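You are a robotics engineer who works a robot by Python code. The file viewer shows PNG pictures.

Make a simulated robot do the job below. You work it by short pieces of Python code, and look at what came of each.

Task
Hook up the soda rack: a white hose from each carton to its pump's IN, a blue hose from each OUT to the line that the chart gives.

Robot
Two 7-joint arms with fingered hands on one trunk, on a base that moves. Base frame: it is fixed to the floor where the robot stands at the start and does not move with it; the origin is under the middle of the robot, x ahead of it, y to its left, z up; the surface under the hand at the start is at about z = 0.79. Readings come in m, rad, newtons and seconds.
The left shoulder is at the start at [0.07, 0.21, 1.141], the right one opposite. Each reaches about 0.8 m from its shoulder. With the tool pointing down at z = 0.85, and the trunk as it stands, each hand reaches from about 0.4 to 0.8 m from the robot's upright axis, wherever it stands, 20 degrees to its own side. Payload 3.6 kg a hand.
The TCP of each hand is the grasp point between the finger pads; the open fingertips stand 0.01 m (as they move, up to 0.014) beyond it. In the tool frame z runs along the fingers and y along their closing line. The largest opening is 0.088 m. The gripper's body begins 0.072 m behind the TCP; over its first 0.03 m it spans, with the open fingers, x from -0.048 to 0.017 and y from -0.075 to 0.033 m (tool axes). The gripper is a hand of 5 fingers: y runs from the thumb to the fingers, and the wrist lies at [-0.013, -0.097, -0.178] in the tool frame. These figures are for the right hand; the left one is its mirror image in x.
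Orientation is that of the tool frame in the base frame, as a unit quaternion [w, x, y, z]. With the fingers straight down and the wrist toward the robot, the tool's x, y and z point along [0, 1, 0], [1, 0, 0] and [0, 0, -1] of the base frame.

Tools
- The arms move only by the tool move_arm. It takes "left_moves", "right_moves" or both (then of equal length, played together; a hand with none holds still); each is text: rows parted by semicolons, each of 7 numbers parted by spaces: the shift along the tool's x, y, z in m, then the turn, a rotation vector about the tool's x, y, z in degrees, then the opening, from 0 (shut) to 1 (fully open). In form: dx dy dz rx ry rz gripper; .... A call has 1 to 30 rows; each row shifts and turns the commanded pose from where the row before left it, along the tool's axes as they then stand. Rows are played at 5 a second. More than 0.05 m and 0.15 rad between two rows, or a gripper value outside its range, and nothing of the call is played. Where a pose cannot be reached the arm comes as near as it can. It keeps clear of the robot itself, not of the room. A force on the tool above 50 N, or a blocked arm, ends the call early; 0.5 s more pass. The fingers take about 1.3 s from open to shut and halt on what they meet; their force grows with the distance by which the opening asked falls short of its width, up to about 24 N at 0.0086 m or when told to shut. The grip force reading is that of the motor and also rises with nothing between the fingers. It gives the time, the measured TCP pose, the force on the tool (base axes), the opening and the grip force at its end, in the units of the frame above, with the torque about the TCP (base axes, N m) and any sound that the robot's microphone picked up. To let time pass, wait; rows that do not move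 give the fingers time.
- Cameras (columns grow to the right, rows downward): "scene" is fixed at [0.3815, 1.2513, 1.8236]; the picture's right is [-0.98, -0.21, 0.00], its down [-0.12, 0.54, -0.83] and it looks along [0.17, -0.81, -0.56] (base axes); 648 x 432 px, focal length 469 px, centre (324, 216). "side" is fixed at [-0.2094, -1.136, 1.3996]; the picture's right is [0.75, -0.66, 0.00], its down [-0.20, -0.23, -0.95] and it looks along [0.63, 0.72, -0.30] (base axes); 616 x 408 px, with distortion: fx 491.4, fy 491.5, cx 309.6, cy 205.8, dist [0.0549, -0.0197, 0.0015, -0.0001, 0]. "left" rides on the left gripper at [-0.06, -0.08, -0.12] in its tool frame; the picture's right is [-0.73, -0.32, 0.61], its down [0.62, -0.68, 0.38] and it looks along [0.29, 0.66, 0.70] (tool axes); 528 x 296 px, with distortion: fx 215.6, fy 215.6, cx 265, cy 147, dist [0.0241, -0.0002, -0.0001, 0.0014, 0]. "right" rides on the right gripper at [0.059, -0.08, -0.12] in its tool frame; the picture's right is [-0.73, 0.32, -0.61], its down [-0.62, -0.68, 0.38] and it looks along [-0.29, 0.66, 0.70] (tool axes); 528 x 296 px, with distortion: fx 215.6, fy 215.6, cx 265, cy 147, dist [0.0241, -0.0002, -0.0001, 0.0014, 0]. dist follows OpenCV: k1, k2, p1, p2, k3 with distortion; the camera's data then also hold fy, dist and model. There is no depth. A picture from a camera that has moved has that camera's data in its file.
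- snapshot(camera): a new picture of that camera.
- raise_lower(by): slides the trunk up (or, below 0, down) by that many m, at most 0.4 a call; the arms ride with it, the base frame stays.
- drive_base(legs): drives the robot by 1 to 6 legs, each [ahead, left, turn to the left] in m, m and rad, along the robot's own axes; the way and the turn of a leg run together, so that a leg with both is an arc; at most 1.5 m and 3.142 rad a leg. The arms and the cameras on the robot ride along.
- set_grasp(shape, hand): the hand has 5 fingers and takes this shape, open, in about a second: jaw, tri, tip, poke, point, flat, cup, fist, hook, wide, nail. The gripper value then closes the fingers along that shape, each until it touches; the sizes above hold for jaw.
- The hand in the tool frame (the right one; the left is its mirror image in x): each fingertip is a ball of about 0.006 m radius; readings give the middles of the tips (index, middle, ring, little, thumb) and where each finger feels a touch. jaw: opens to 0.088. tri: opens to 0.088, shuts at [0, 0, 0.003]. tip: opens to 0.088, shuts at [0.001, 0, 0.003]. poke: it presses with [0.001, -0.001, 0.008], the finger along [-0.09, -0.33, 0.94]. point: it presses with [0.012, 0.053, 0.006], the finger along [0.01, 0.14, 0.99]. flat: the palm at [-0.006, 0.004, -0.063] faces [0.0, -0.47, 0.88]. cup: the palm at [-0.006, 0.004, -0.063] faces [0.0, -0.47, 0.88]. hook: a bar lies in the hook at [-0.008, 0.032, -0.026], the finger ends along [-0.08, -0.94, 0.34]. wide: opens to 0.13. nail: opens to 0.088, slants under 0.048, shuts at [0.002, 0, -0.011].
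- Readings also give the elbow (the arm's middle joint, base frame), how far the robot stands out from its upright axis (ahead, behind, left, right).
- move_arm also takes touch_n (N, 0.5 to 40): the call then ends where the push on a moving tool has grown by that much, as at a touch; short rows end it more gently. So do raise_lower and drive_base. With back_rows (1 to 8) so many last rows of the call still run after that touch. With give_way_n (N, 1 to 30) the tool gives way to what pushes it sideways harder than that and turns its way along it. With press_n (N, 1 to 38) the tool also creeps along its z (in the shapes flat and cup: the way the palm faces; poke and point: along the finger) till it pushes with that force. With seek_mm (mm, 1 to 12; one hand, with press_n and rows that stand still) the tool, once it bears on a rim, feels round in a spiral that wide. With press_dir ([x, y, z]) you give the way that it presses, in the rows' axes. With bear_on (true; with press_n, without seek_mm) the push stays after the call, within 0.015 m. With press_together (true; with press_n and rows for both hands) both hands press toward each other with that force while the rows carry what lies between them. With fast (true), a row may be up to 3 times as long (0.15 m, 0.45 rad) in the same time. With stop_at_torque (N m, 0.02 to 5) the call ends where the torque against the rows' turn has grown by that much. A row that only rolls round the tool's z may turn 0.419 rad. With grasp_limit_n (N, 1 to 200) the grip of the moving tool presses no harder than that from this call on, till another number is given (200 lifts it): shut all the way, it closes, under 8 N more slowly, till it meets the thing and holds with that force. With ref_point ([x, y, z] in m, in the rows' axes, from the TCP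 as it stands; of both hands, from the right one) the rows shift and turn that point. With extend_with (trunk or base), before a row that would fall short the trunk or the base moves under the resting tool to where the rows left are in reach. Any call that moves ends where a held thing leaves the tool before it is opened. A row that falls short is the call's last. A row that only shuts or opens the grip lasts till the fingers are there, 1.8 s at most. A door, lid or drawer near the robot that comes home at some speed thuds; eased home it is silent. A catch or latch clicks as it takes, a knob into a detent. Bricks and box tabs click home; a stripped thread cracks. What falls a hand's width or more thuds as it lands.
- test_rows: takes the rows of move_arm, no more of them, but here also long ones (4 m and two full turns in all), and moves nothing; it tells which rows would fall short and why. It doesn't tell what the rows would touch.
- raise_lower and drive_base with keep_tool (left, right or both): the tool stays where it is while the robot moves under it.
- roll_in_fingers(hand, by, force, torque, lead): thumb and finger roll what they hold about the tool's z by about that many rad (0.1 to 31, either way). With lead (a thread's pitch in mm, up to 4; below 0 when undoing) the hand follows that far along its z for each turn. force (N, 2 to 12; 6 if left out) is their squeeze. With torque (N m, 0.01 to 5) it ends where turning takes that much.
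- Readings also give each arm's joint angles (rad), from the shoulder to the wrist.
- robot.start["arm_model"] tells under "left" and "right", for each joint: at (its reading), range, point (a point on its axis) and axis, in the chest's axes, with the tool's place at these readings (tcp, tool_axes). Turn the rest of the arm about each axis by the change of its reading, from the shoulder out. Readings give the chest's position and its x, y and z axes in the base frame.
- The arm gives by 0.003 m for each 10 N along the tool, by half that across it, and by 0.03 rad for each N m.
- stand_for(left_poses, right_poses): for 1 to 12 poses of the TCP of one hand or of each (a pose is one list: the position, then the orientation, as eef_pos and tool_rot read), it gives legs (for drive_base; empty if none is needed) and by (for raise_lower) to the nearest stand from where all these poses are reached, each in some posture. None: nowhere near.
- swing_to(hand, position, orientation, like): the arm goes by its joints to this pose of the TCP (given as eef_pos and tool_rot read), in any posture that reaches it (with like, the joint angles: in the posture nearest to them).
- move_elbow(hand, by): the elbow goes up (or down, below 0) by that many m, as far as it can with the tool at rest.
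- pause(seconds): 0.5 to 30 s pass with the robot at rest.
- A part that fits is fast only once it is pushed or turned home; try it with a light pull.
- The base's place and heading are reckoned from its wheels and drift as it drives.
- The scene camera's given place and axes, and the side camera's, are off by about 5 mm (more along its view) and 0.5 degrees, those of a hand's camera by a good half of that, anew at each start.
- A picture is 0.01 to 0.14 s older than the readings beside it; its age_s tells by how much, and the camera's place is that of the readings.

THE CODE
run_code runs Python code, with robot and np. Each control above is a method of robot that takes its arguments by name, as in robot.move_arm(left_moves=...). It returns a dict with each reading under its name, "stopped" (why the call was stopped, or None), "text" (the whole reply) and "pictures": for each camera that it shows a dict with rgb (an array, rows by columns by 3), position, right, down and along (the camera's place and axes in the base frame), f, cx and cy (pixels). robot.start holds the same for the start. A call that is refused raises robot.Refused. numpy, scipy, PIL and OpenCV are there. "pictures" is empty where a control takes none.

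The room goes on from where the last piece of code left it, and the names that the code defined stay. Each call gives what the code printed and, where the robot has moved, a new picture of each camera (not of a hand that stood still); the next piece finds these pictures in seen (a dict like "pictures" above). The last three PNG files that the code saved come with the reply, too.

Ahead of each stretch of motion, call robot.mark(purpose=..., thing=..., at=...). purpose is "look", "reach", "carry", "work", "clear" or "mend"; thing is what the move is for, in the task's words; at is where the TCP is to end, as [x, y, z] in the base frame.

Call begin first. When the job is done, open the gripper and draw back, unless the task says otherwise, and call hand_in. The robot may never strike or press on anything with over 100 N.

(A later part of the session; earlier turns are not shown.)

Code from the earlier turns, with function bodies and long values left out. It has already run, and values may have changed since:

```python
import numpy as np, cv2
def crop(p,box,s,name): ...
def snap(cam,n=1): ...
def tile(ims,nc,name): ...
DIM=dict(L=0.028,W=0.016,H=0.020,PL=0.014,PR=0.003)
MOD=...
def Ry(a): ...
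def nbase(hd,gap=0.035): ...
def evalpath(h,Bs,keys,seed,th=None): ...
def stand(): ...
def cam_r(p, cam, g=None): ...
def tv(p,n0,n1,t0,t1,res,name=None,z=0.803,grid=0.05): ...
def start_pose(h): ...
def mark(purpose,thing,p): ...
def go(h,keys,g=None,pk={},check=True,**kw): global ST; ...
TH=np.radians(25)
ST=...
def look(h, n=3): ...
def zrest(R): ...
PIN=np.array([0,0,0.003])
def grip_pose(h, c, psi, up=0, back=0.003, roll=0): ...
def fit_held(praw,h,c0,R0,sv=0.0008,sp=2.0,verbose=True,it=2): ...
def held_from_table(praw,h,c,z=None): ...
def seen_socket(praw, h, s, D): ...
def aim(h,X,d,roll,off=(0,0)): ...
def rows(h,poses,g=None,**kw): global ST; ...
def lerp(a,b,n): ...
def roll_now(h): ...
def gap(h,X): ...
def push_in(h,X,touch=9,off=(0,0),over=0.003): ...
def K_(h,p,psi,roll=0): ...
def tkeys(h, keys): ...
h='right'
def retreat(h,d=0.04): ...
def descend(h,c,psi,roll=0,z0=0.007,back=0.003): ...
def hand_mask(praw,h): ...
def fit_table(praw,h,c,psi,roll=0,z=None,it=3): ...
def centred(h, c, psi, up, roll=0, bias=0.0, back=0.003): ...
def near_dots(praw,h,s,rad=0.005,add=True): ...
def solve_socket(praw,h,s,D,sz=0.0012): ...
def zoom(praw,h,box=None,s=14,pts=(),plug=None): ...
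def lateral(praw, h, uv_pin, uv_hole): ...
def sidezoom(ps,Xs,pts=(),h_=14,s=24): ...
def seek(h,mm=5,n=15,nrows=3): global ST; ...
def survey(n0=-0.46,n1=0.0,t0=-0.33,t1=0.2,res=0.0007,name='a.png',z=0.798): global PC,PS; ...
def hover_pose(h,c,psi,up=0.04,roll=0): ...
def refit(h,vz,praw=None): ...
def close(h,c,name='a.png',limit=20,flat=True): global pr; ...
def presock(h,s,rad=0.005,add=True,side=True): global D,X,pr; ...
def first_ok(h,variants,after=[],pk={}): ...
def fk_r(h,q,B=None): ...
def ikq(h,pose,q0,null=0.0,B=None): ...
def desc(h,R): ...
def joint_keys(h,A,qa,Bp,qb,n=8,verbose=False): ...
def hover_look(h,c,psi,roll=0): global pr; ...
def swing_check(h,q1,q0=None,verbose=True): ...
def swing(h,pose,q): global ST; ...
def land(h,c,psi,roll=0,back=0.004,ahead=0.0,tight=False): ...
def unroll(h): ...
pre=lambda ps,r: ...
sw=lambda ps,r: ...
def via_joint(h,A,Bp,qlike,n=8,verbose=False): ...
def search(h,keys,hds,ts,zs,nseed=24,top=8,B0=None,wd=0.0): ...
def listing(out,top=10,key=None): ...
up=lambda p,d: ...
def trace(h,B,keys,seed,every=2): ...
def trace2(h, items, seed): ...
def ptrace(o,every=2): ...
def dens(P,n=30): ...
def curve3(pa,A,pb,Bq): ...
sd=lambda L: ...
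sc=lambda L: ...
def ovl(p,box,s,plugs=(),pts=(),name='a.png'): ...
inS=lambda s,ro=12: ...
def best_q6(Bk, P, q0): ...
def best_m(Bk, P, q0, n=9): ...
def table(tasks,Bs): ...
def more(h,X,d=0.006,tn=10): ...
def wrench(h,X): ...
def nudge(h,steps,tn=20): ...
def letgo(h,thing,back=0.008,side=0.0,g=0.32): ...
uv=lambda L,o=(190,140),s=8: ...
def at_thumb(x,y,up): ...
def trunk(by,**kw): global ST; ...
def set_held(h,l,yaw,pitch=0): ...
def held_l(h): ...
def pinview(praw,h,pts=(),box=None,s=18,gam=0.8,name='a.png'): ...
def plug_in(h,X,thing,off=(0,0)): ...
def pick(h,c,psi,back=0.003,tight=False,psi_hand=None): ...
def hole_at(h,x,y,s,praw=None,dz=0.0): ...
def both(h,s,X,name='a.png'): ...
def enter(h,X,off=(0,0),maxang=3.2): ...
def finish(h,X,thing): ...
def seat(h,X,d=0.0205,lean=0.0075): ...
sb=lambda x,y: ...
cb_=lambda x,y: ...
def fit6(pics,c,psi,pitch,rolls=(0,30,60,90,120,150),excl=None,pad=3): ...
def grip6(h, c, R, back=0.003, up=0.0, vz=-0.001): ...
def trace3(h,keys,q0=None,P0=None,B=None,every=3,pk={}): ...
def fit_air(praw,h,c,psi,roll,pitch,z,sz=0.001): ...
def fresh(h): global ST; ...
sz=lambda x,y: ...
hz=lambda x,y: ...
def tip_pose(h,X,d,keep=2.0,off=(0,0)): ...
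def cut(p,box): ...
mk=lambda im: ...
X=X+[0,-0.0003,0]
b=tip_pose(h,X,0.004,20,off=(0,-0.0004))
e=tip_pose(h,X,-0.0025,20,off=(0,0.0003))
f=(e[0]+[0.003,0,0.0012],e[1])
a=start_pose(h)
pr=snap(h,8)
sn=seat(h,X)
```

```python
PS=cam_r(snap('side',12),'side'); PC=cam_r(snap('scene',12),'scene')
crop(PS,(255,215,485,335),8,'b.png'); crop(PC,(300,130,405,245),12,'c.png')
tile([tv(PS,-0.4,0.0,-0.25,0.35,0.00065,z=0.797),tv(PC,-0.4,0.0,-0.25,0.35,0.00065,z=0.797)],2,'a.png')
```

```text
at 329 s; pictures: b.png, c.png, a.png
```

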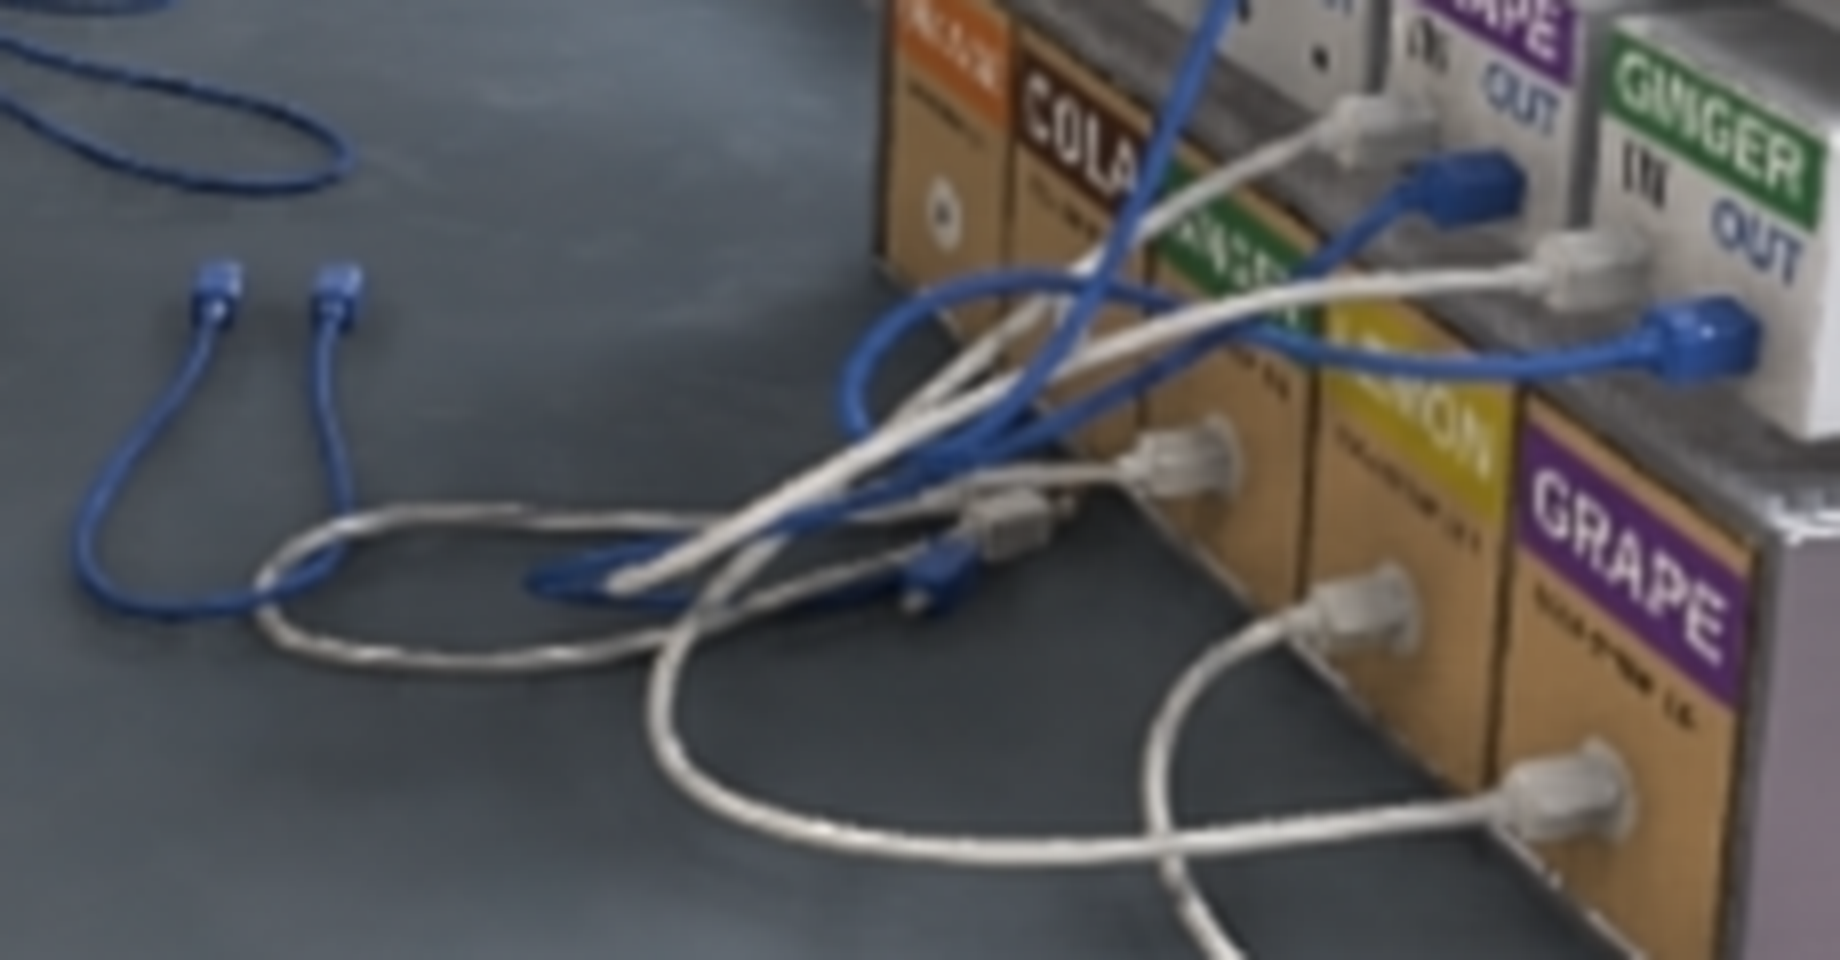

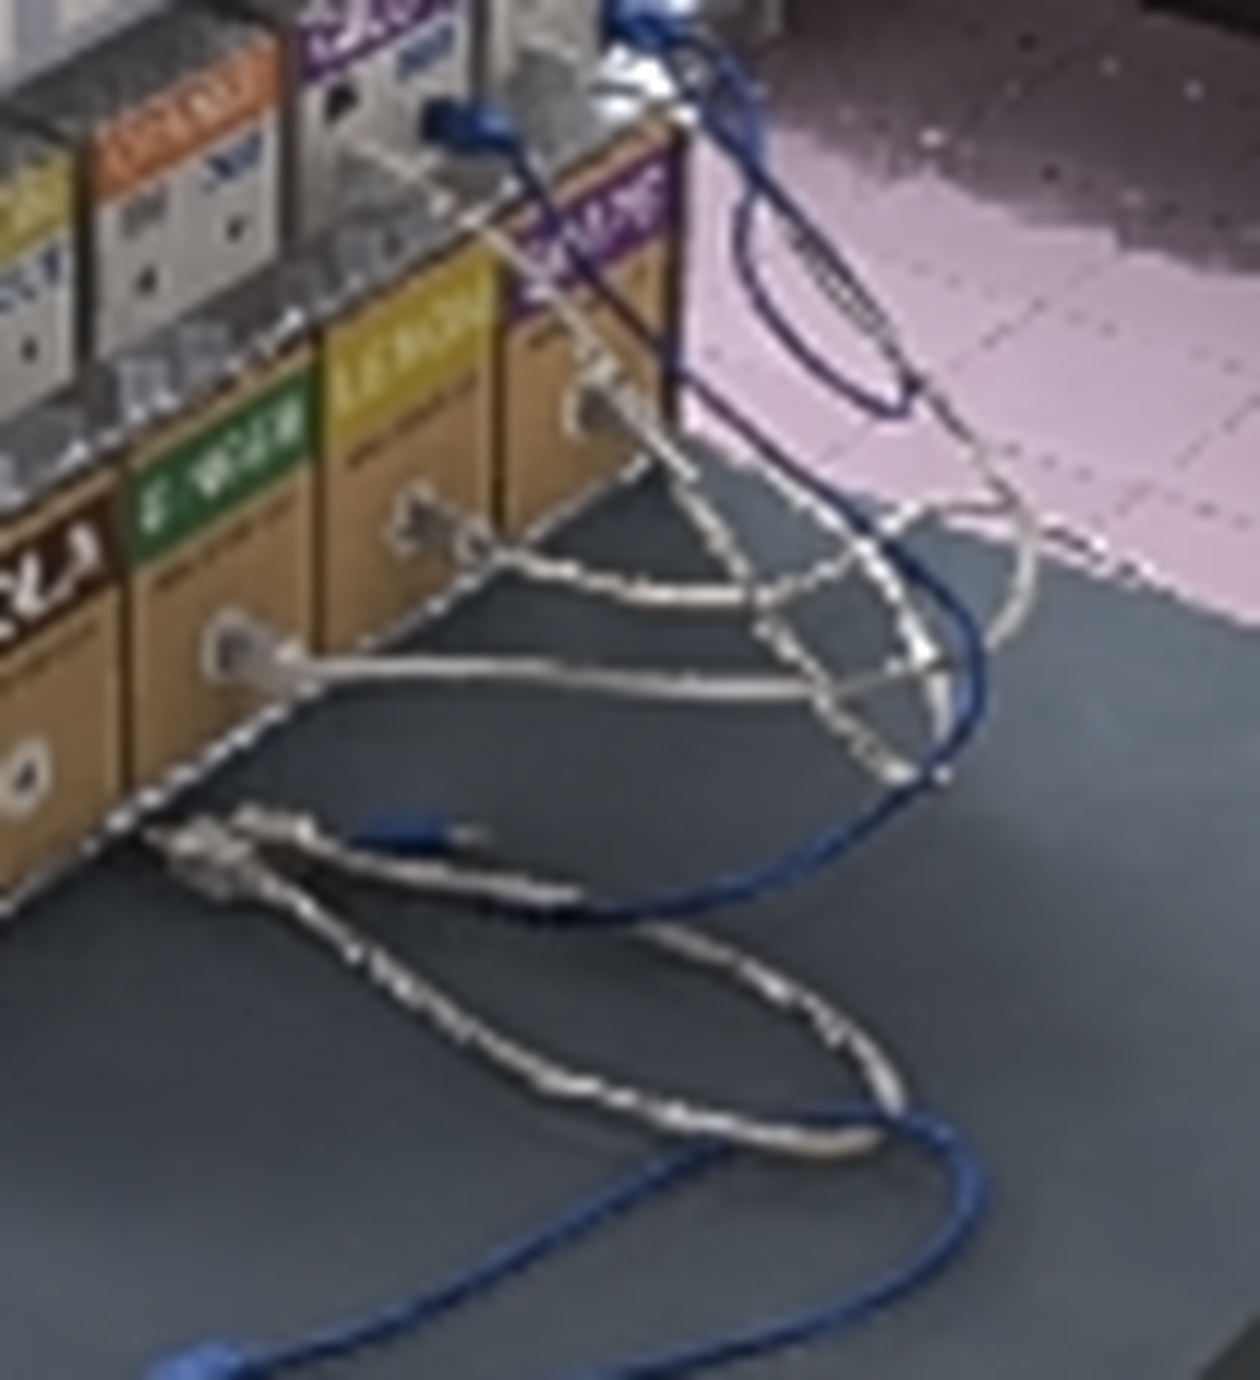

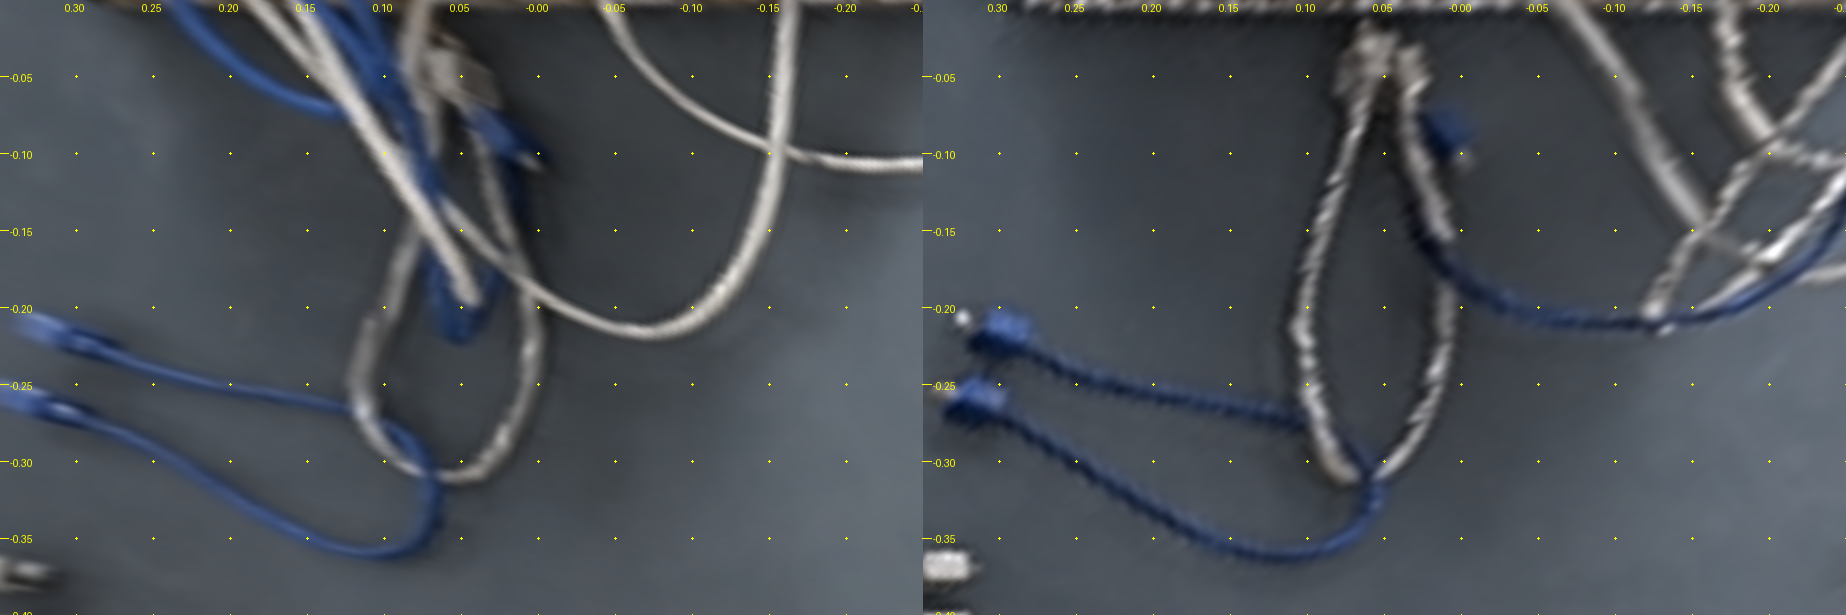

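```python
sd=lambda L:[(255+(x+0.5)/8-0.5,215+(y+0.5)/8-0.5) for x,y in L]; sc=lambda L:[(300+(x+0.5)/12-0.5,130+(y+0.5)/12-0.5) for x,y in L]
print('B1'); cB1=curve3(PC,sc([(690,380),(850,510),(960,610),(985,690),(935,775),(860,835),(790,872),(700,905),(610,920),(520,912)]),PS,sd([(1400,200),(1250,330),(1050,430),(820,520),(660,548),(560,568),(530,582),(560,594),(690,603),(800,598),(900,578)]))
print('W1'); curve3(PC,sc([(400,665),(600,680),(800,688),(920,665),(1000,630),(1032,550),(930,400)]),PS,sd([(1120,470),(980,480),(860,520),(720,575),(612,585),(760,510),(950,410),(1250,305),(1540,275)]))
print('W4b strand'); curve3(PC,sc([(330,850),(450,880),(570,895),(660,930),(780,985),(860,1050)]),PS,sd([(960,530),(820,580),(680,635),(500,662),(350,655),(275,625),(262,590)]))
```

```text
B1
[-0.109 -0.124  0.923] 0.2 1
[-0.18  -0.116  0.898] 1.0 2
[-0.235 -0.1    0.885] 0.4 4
[-0.253 -0.087  0.867] 0.1 7
[-0.256 -0.05   0.853] 1.5 6
[-0.245 -0.023  0.838] 0.0 6
[-0.228 -0.009  0.825] 0.1 7
[-0.211  0.02   0.82 ] 0.0 4
[-0.186  0.036  0.813] 0.2 4
[-0.144  0.025  0.794] 0.3 8
W1
[-0.065 -0.014  0.845] 0.5 0
[-0.133 -0.035  0.853] 0.4 1
[-0.2   -0.056  0.864] 0.1 4
[-0.228 -0.087  0.868] 0.1 3
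[-0.247 -0.106  0.879] 0.4 3
[-0.243 -0.13   0.897] 0.1 4
[-0.182 -0.163  0.921] 0.3 1
W4b strand
[-0.075  0.041  0.801] 0.0 0
[-0.117  0.029  0.799] 0.2 0
[-0.156  0.014  0.8  ] 0.3 1
[-0.189  0.009  0.796] 0.6 2
[-0.238  0.011  0.794] 0.5 2
[-0.279  0.027  0.793] 0.0 3
at 329 s; pictures: none, as the robot has not moved
```

```python
def searchA(h,keys,hds,ts,zs,seed,dns=(0,)):
    Bs=np.array([[nbase(np.radians(hd))-dn,t,np.radians(hd),z] for hd in hds for t in ts for z in zs for dn in dns])
    ms,qs=evalpath(h,Bs,keys,seed); jump=np.abs(np.diff(qs,axis=0)).max((0,2)); m=ms.min(0); sing=np.abs(qs[:,:,5]).min(0)
    return [(m[i],sing[i],Bs[i],qs[-1,i],qs[0,i]) for i in np.where((m>0.03)&(jump<0.9))[0]]
cp=np.array([-0.32,-0.04,0.798])
for ps in (405,420,435,450):
    print(ps); keys=[([-0.15,-0.1,1.0],360,5),(up(cp,0.12),ps-15,0),(cp,ps,0)]
    o=searchA(h,keys,[45,68.5,90,110],np.arange(-0.5,0.21,0.05),[1.2,1.3],[-0.2,2.2,-0.8,1.9,-1.6,0.9,0.1]); listing(o,4)
```

```text
405
0.09 q6min 0.34 [-0.76 -0.2 ] 110 1.3 [-0.1  1.3 -1.5  2.  -2.8  1.3  1.1] [-0.2  2.1 -1.7  2.  -1.7  0.3  0.5]
0.07 q6min 0.51 [-0.76 -0.25] 110 1.3 [-0.3  1.4 -1.2  2.  -2.7  1.3  0.9] [-0.1  2.1 -1.6  1.9 -1.5  0.5  0.4]
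0.11 q6min 0.84 [-0.76 -0.35] 110 1.2 [-0.8  1.8 -0.4  2.2 -2.3  1.3  0.8] [-0.   2.4 -1.4  1.9 -1.2  0.9  0. ]
0.1 q6min 0.94 [-0.76 -0.4 ] 110 1.2 [-1.1  1.9 -0.2  2.  -2.1  1.2  0.7] [-0.1  2.3 -1.2  1.7 -1.1  1.   0. ]
420
0.14 q6min 0.89 [-0.76 -0.4 ] 110 1.2 [-0.9  1.8 -0.3  2.1 -2.5  1.3  0.6] [-0.1  2.3 -1.2  1.7 -1.1  1.   0. ]
0.07 q6min 0.8 [-0.76 -0.35] 110 1.2 [-0.7  1.7 -0.6  2.2 -2.6  1.3  0.7] [-0.   2.4 -1.4  1.9 -1.2  0.9  0. ]
0.07 q6min 0.94 [-0.76 -0.45] 110 1.2 [-1.1  2.  -0.1  2.  -2.3  1.2  0.6] [-0.3  2.3 -1.   1.6 -1.   1.1 -0. ]
435
0.2 q6min 0.88 [-0.76 -0.45] 110 1.2 [-0.8  1.8 -0.3  2.  -2.6  1.2  0.4] [-0.3  2.3 -1.   1.6 -1.   1.1 -0. ]
0.12 q6min 0.84 [-0.76 -0.4 ] 110 1.2 [-0.7  1.8 -0.6  2.2 -2.7  1.3  0.5] [-0.1  2.3 -1.2  1.7 -1.1  1.   0. ]
0.08 q6min 0.93 [-0.76 -0.5 ] 110 1.2 [-1.1  1.9 -0.1  1.9 -2.5  1.1  0.4] [-0.5  2.3 -0.9  1.4 -0.9  1.1 -0.1]
450
0.1 q6min 0.89 [-0.76 -0.5 ] 110 1.2 [-0.7  1.7 -0.4  2.  -2.8  1.1  0.2] [-0.5  2.3 -0.9  1.4 -0.9  1.1 -0.1]
at 329 s; pictures: none, as the robot has not moved
```

```python
import inspect
print(MOD['right']['rng'],MOD['left']['rng'],PIN,DIM)
survey(-0.48,0.02,-0.35,0.45,0.0009)
crop(PS,(0,60,616,408),3,'b.png'); crop(PC,(0,0,648,432),3,'c.png')
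```

```text
[[-1.1519  2.9671]
 [-0.4014  2.5656]
 [-2.5656  2.5656]
 [ 0.0349  2.5133]
 [-2.8623  2.8623]
 [-1.4137  1.4137]
 [-3.002   3.002 ]] [[-1.1519  2.9671]
 [-0.4014  2.5656]
 [-2.5656  2.5656]
 [ 0.0349  2.5133]
 [-2.8623  2.8623]
 [-1.4137  1.4137]
 [-3.002   3.002 ]] [0.    0.    0.003] {'L': 0.0265, 'W': 0.016, 'H': 0.014, 'PL': 0.0143, 'PR': 0.003}
at 329 s; pictures: a.png, b.png, c.png
```

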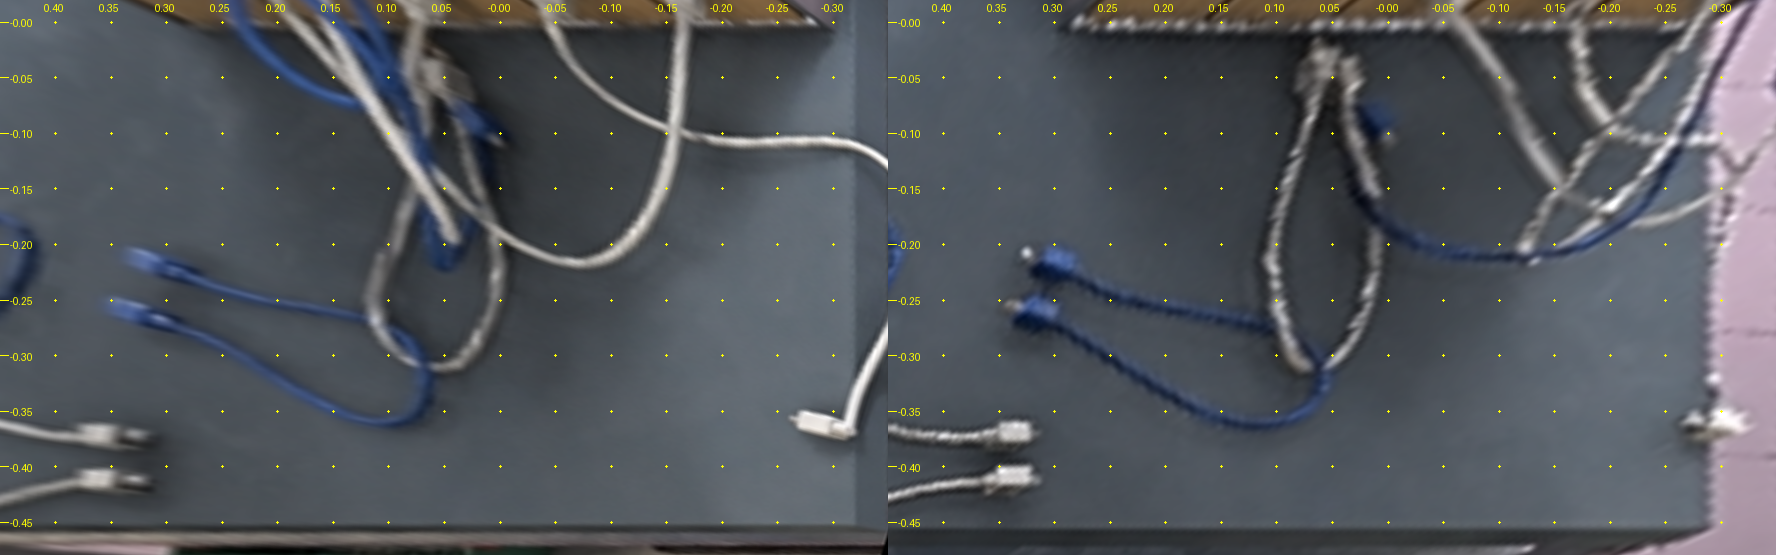

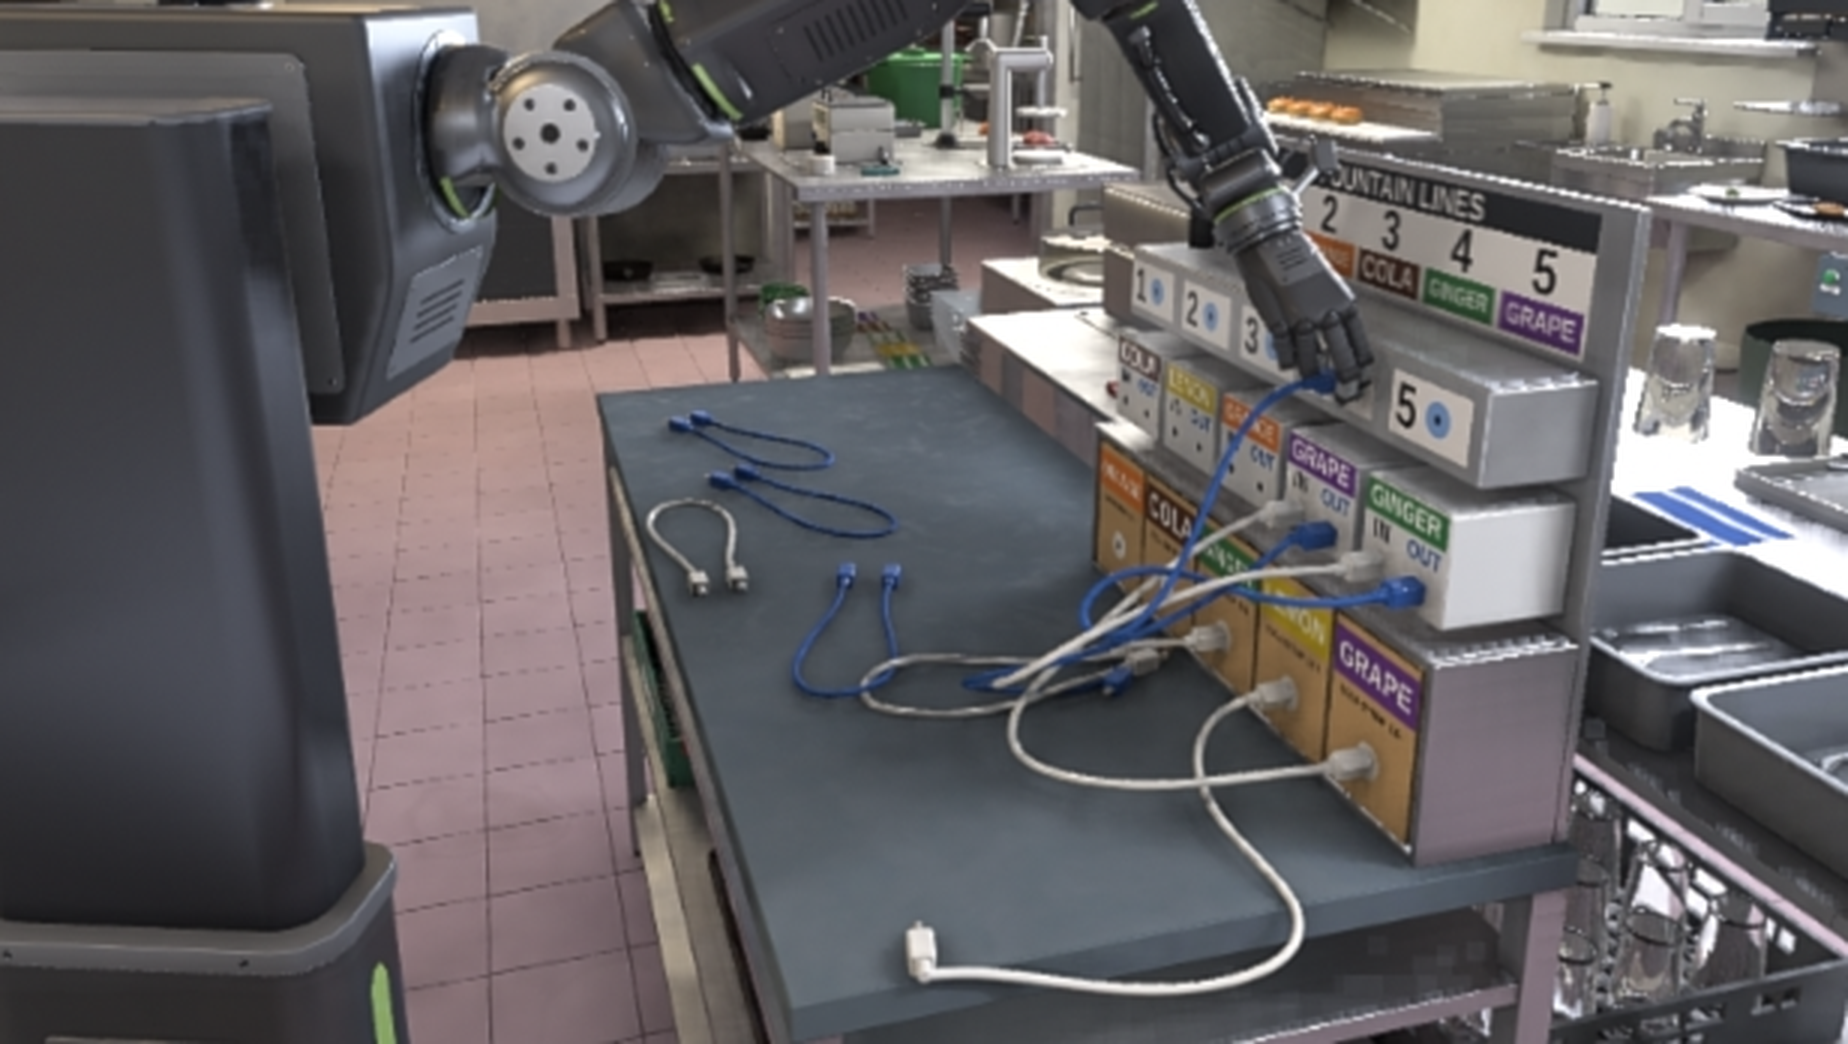

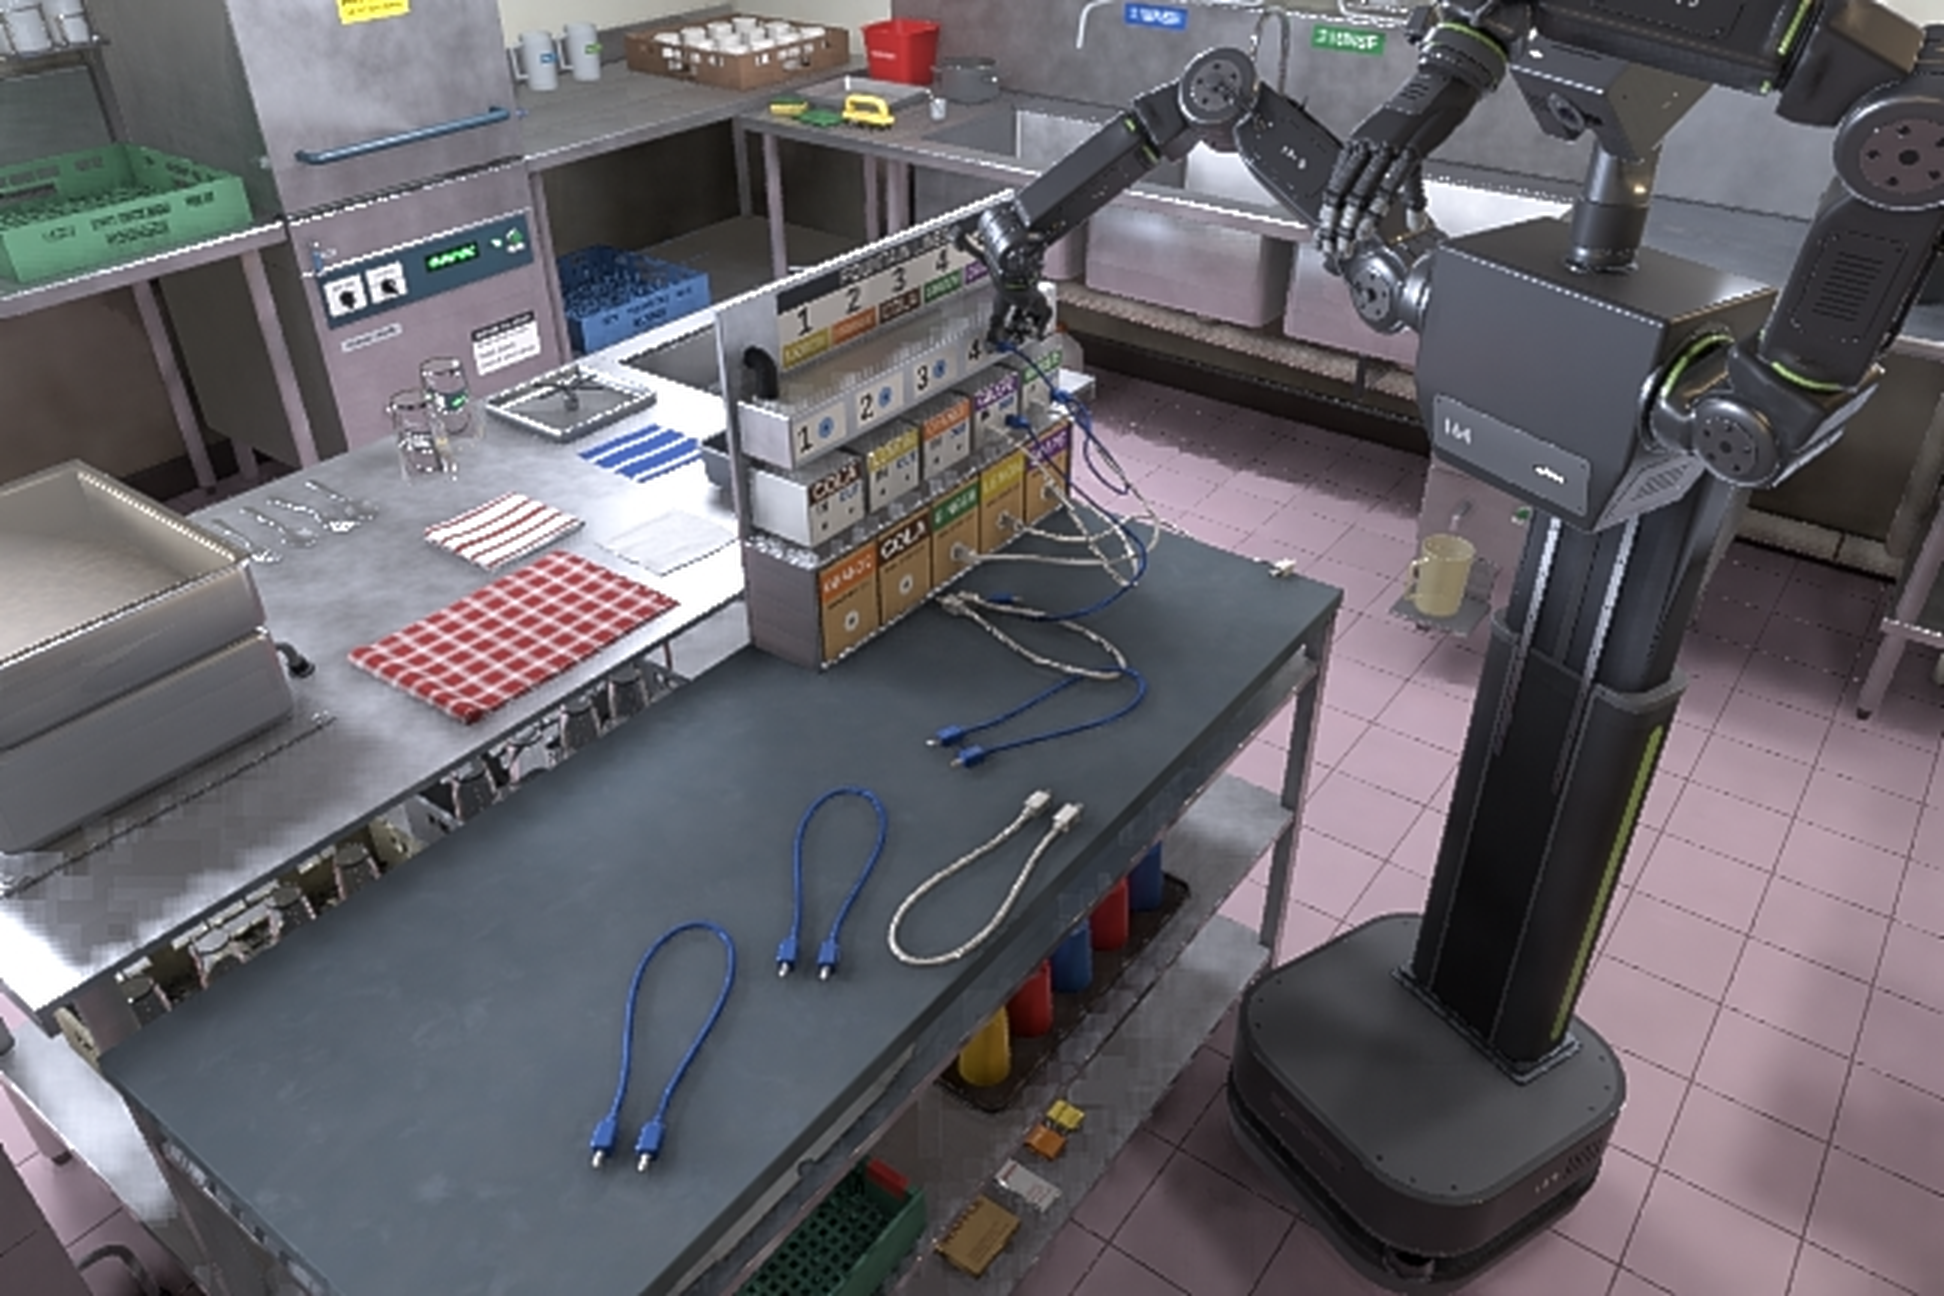

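```python
import time; print(np.degrees(TH))
B=stand(); q0=np.array(ST['right_joint angles'])
P=np.array([-0.228,-0.009,0.825])
for z in (1.30,1.25,1.19):
    Bz=B.copy(); Bz[3]=z; print('z',z)
    o=trace2(h,[(B,(0.0,-0.119,1.10),360,10),(B,(-0.06,-0.119,1.14),360,10),(Bz,(-0.25,-0.03,1.0),280,15),(Bz,up(P,0.08),225,10),(Bz,P,225,10),(Bz,(-0.26,-0.03,0.92),225,10),(Bz,(-0.23,-0.02,0.95),300,20),(Bz,(-0.22,-0.02,0.93),360,10),(Bz,(-0.22,-0.02,0.85),400,10)],q0)
    ptrace(o,4); print(min(x[0] for x in o))
PS=cam_r(snap('side',10),'side'); PC=cam_r(snap('scene',10),'scene')
pts=[(-0.253,-0.087,0.867),(-0.256,-0.05,0.853),(-0.245,-0.023,0.838),(-0.228,-0.009,0.825),(-0.21,0.01,0.815),(-0.186,0.025,0.805),(-0.144,0.025,0.794)]
ovl(PS,(275,240,425,320),12,pts=pts,name='a.png'); ovl(PC,(300,165,400,235),16,pts=pts,name='b.png')
```

```text
25.0
z 1.3
   0.25 B [-0.75 -0.1 ] p [-0.11 -0.09  1.1 ] 337 [-0.15  2.3  -0.66  1.97 -1.35  1.17  0.33]
   0.3 B [-0.75 -0.1 ] p [-0.22 -0.04  1.02] 291 [-0.55  2.19 -0.3   1.94 -0.97  1.11  1.11]
   0.23 B [-0.75 -0.1 ] p [-0.24 -0.02  0.94] 247 [-0.92  1.97 -0.03  1.63 -0.66  1.03  1.44]
   -2.16 B [-0.75 -0.1 ] p [-0.23 -0.01  0.82] 225 [-1.15  2.09  0.13  1.31  0.04  0.86  1.12]
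   0.21 B [-0.75 -0.1 ] p [-0.26 -0.03  0.92] 236 [-0.94  2.05 -0.2   1.67 -0.35  0.85  1.33]
   0.19 B [-0.75 -0.1 ] p [-0.24 -0.02  0.94] 279 [-0.96  2.22 -0.1   1.81 -0.85  0.88  1.26]
   0.19 B [-0.75 -0.1 ] p [-0.23 -0.02  0.94] 324 [-0.96  2.25 -0.05  2.01 -1.43  0.93  1.1 ]
   0.01 B [-0.75 -0.1 ] p [-0.22 -0.02  0.91] 370 [-1.14  2.24 -0.02  2.13 -2.09  1.02  0.94]
   -1.32 B [-0.75 -0.1 ] p [-0.22 -0.02  0.85] 400 [-1.15  2.16 -0.    2.11 -2.7   1.07  0.88]
-2.1607517719825338
z 1.25
   0.23 B [-0.75 -0.1 ] p [-0.11 -0.09  1.1 ] 337 [-0.12  2.33 -0.67  1.97 -1.32  1.18  0.3 ]
   0.25 B [-0.75 -0.1 ] p [-0.22 -0.04  1.02] 291 [-0.41  2.28 -0.38  1.99 -0.89  1.16  1.05]
   0.33 B [-0.75 -0.1 ] p [-0.24 -0.02  0.94] 247 [-0.63  2.04 -0.25  1.71 -0.6   1.08  1.44]
   -0.93 B [-0.75 -0.1 ] p [-0.23 -0.01  0.82] 225 [-1.15  1.98  0.13  1.4  -0.23  0.9   1.33]
   0.46 B [-0.75 -0.1 ] p [-0.26 -0.03  0.92] 236 [-0.57  1.99 -0.38  1.77 -0.53  0.95  1.5 ]
   0.38 B [-0.75 -0.1 ] p [-0.24 -0.02  0.94] 279 [-0.7   2.16 -0.18  1.9  -0.92  1.03  1.32]
   0.34 B [-0.75 -0.1 ] p [-0.23 -0.02  0.94] 324 [-0.72  2.23 -0.15  2.1  -1.38  1.04  1.05]
   0.26 B [-0.75 -0.1 ] p [-0.22 -0.02  0.91] 370 [-0.87  2.23 -0.16  2.25 -2.03  1.07  0.85]
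   0.02 B [-0.75 -0.1 ] p [-0.22 -0.02  0.85] 400 [-1.13  2.07 -0.12  2.22 -2.65  1.12  0.73]
-0.9296011960475179
z 1.19
   0.2 B [-0.75 -0.1 ] p [-0.11 -0.09  1.1 ] 337 [-0.08  2.36 -0.68  1.97 -1.29  1.2   0.27]
   0.16 B [-0.75 -0.1 ] p [-0.22 -0.04  1.02] 291 [-0.27  2.38 -0.44  2.01 -0.8   1.25  0.98]
   0.26 B [-0.75 -0.1 ] p [-0.24 -0.02  0.94] 247 [-0.41  2.16 -0.41  1.78 -0.51  1.16  1.41]
   0.26 B [-0.75 -0.1 ] p [-0.23 -0.01  0.82] 225 [-0.89  1.84 -0.04  1.53 -0.52  1.    1.58]
   0.34 B [-0.75 -0.1 ] p [-0.26 -0.03  0.92] 236 [-0.26  2.06 -0.55  1.85 -0.55  1.07  1.57]
   0.26 B [-0.75 -0.1 ] p [-0.24 -0.02  0.94] 279 [-0.44  2.2  -0.29  1.96 -0.87  1.16  1.31]
   0.28 B [-0.75 -0.1 ] p [-0.23 -0.02  0.94] 324 [-0.45  2.29 -0.26  2.17 -1.27  1.13  0.96]
   0.15 B [-0.75 -0.1 ] p [-0.22 -0.02  0.91] 370 [-0.55  2.28 -0.31  2.36 -1.9   1.1   0.72]
   0.14 B [-0.75 -0.1 ] p [-0.22 -0.02  0.85] 400 [-0.72  2.11 -0.4   2.37 -2.57  1.1   0.64]
0.12501438255115005
at 329 s; pictures: a.png, b.png
```

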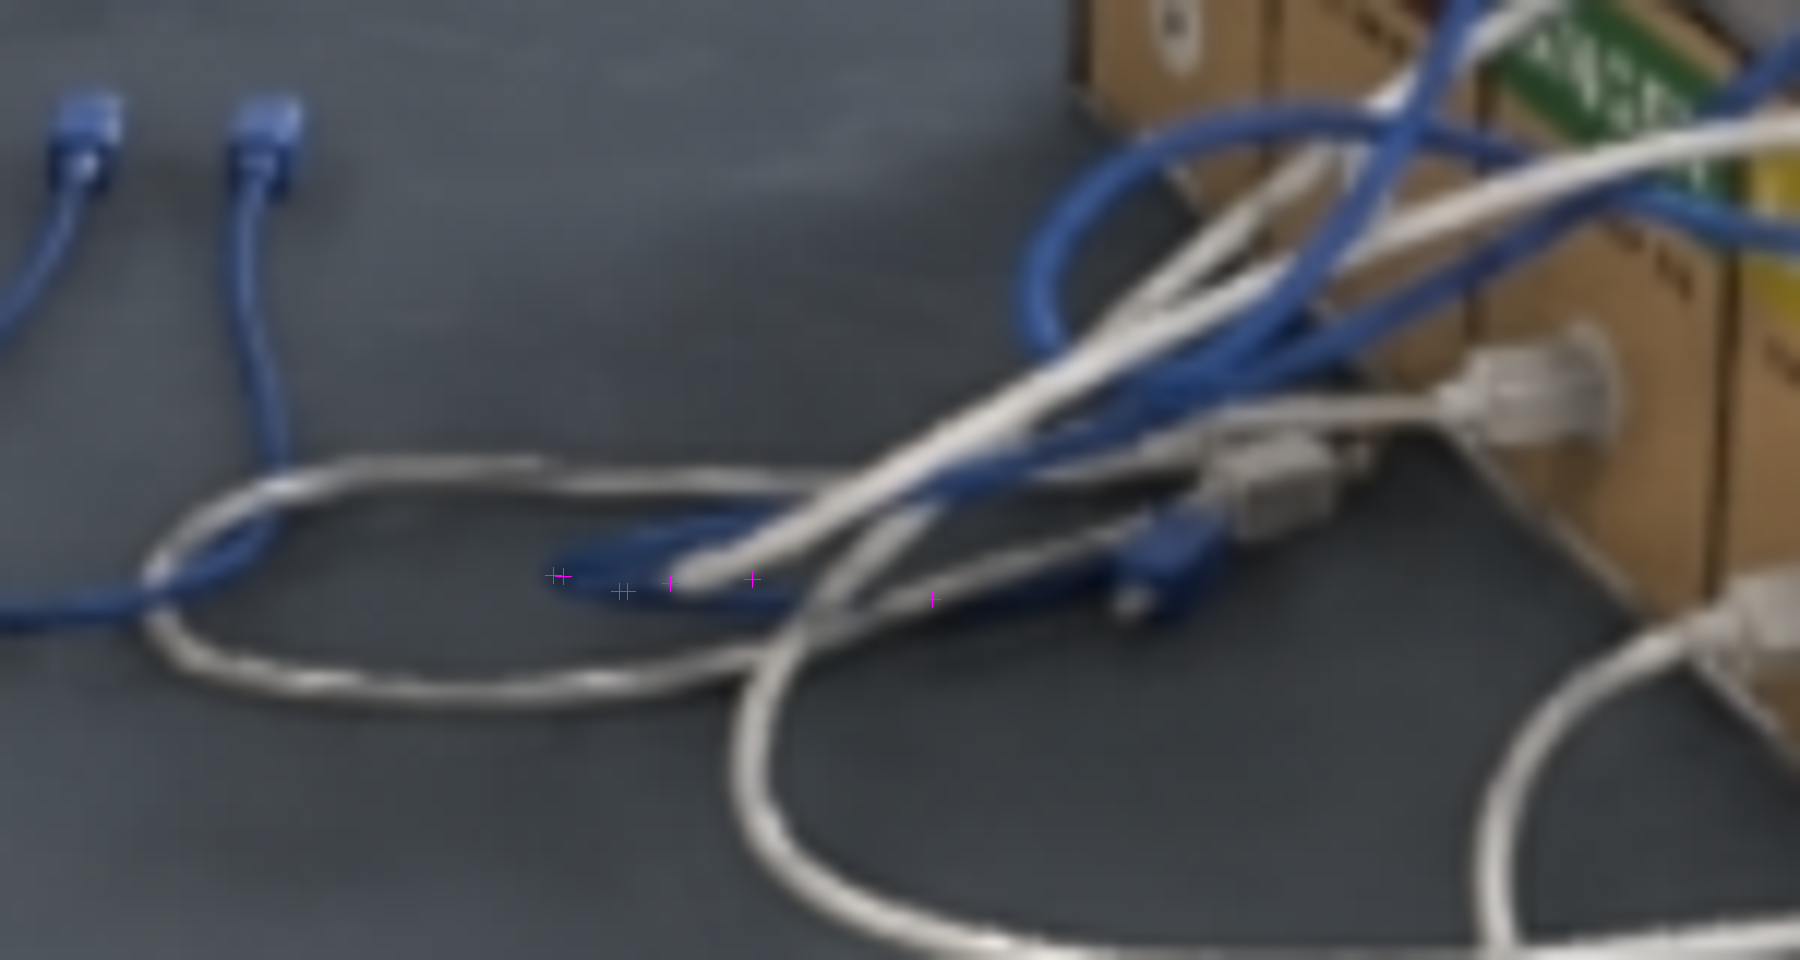

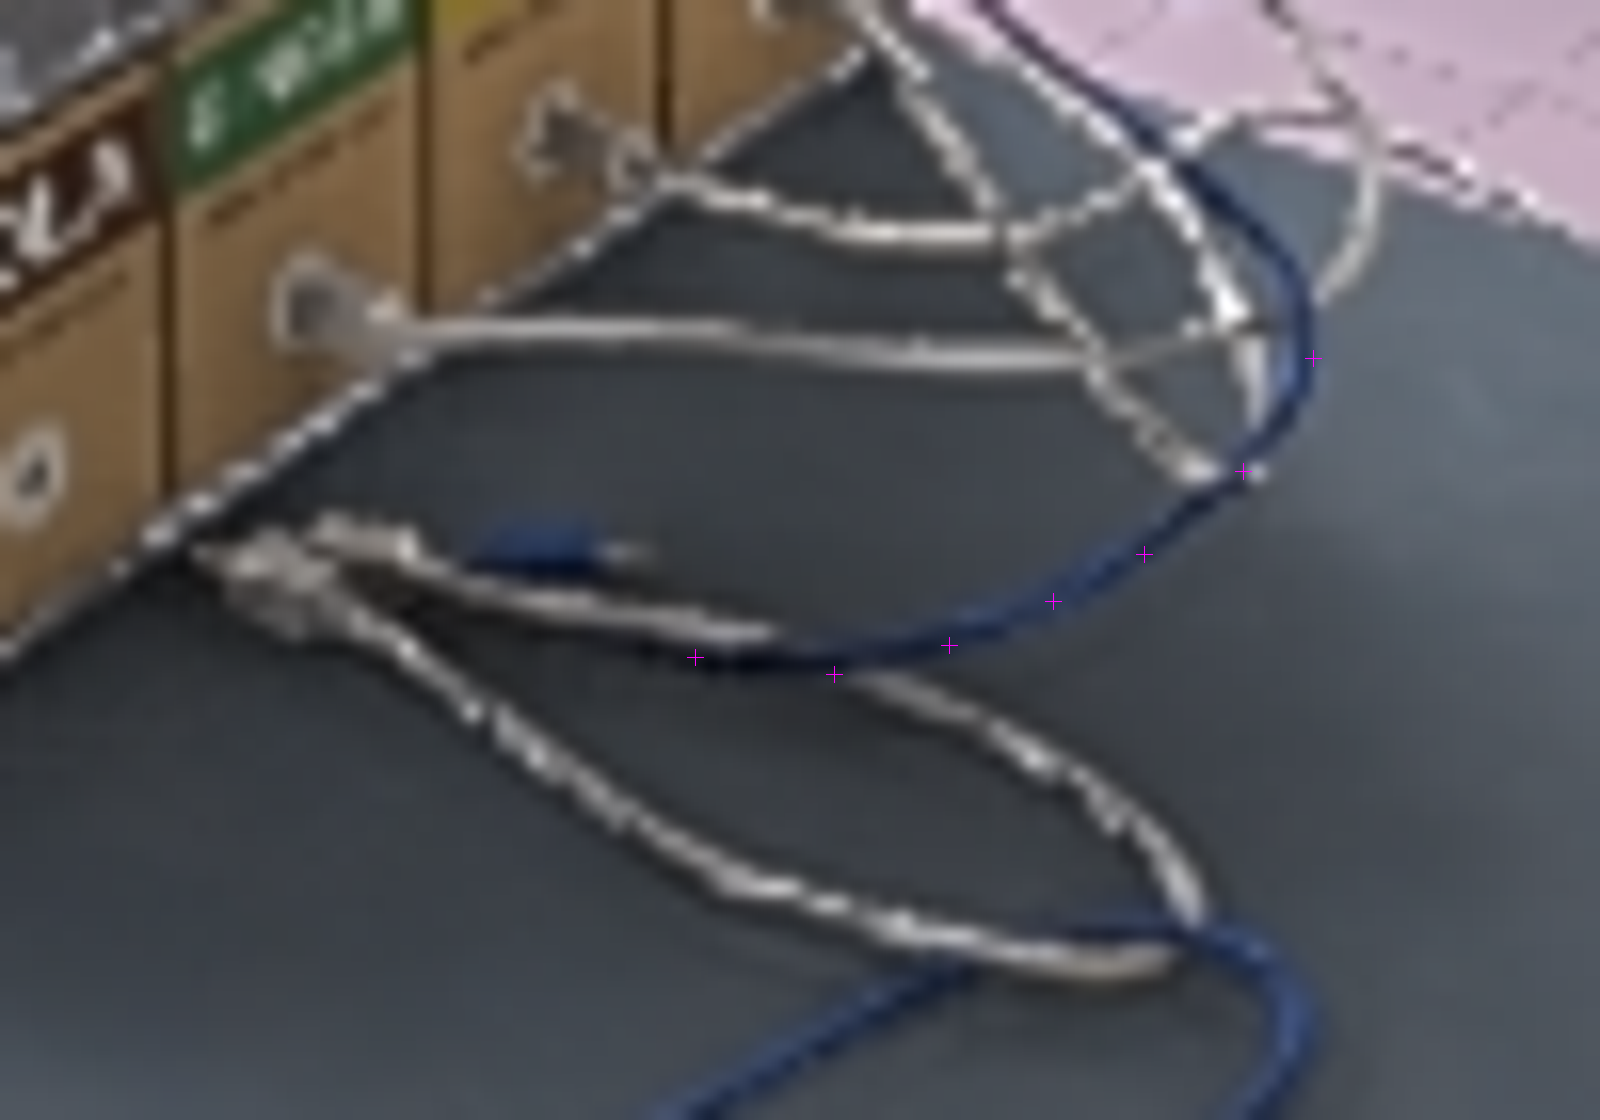

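```python
P=np.array([-0.222,-0.003,0.822])
mark('reach','blue hose of the GRAPE pump',K_(h,P,225,10)[0])
ok=go(h,[retreat(h),K_(h,(-0.08,-0.09,1.15),350,10),K_(h,(-0.24,-0.01,1.09),270,15),K_(h,(-0.235,0.0,1.0),225,10)],g=0.32)
if ok:
    trunk(-0.105)
    pr=look(h); ph=cam_r(pr,h); ovl(ph,(0,0,528,296),3,pts=pts,name='a.png')
```

```text
go 21 rows; off mm [ 1.1 -3.   0.2] deg [-0.23  0.17  0.33]
right p [-0.2334 -0.0018  1.0029] F [-0.   0.1 -0.7] w 0.0288 gf 0.1 q [-0.52  2.03 -0.41  1.69 -0.35  1.    1.53] t 333.4
right p [-0.2339 -0.0019  0.8982] F [ 0.6 -0.1  0.2] w 0.0288 gf 0.0 q [-0.53  2.04 -0.41  1.69 -0.34  1.    1.52] t 335.3
[-0.75  -0.099  1.185  1.198]
at 335 s; pictures: scene, right, left, side, a.png
```

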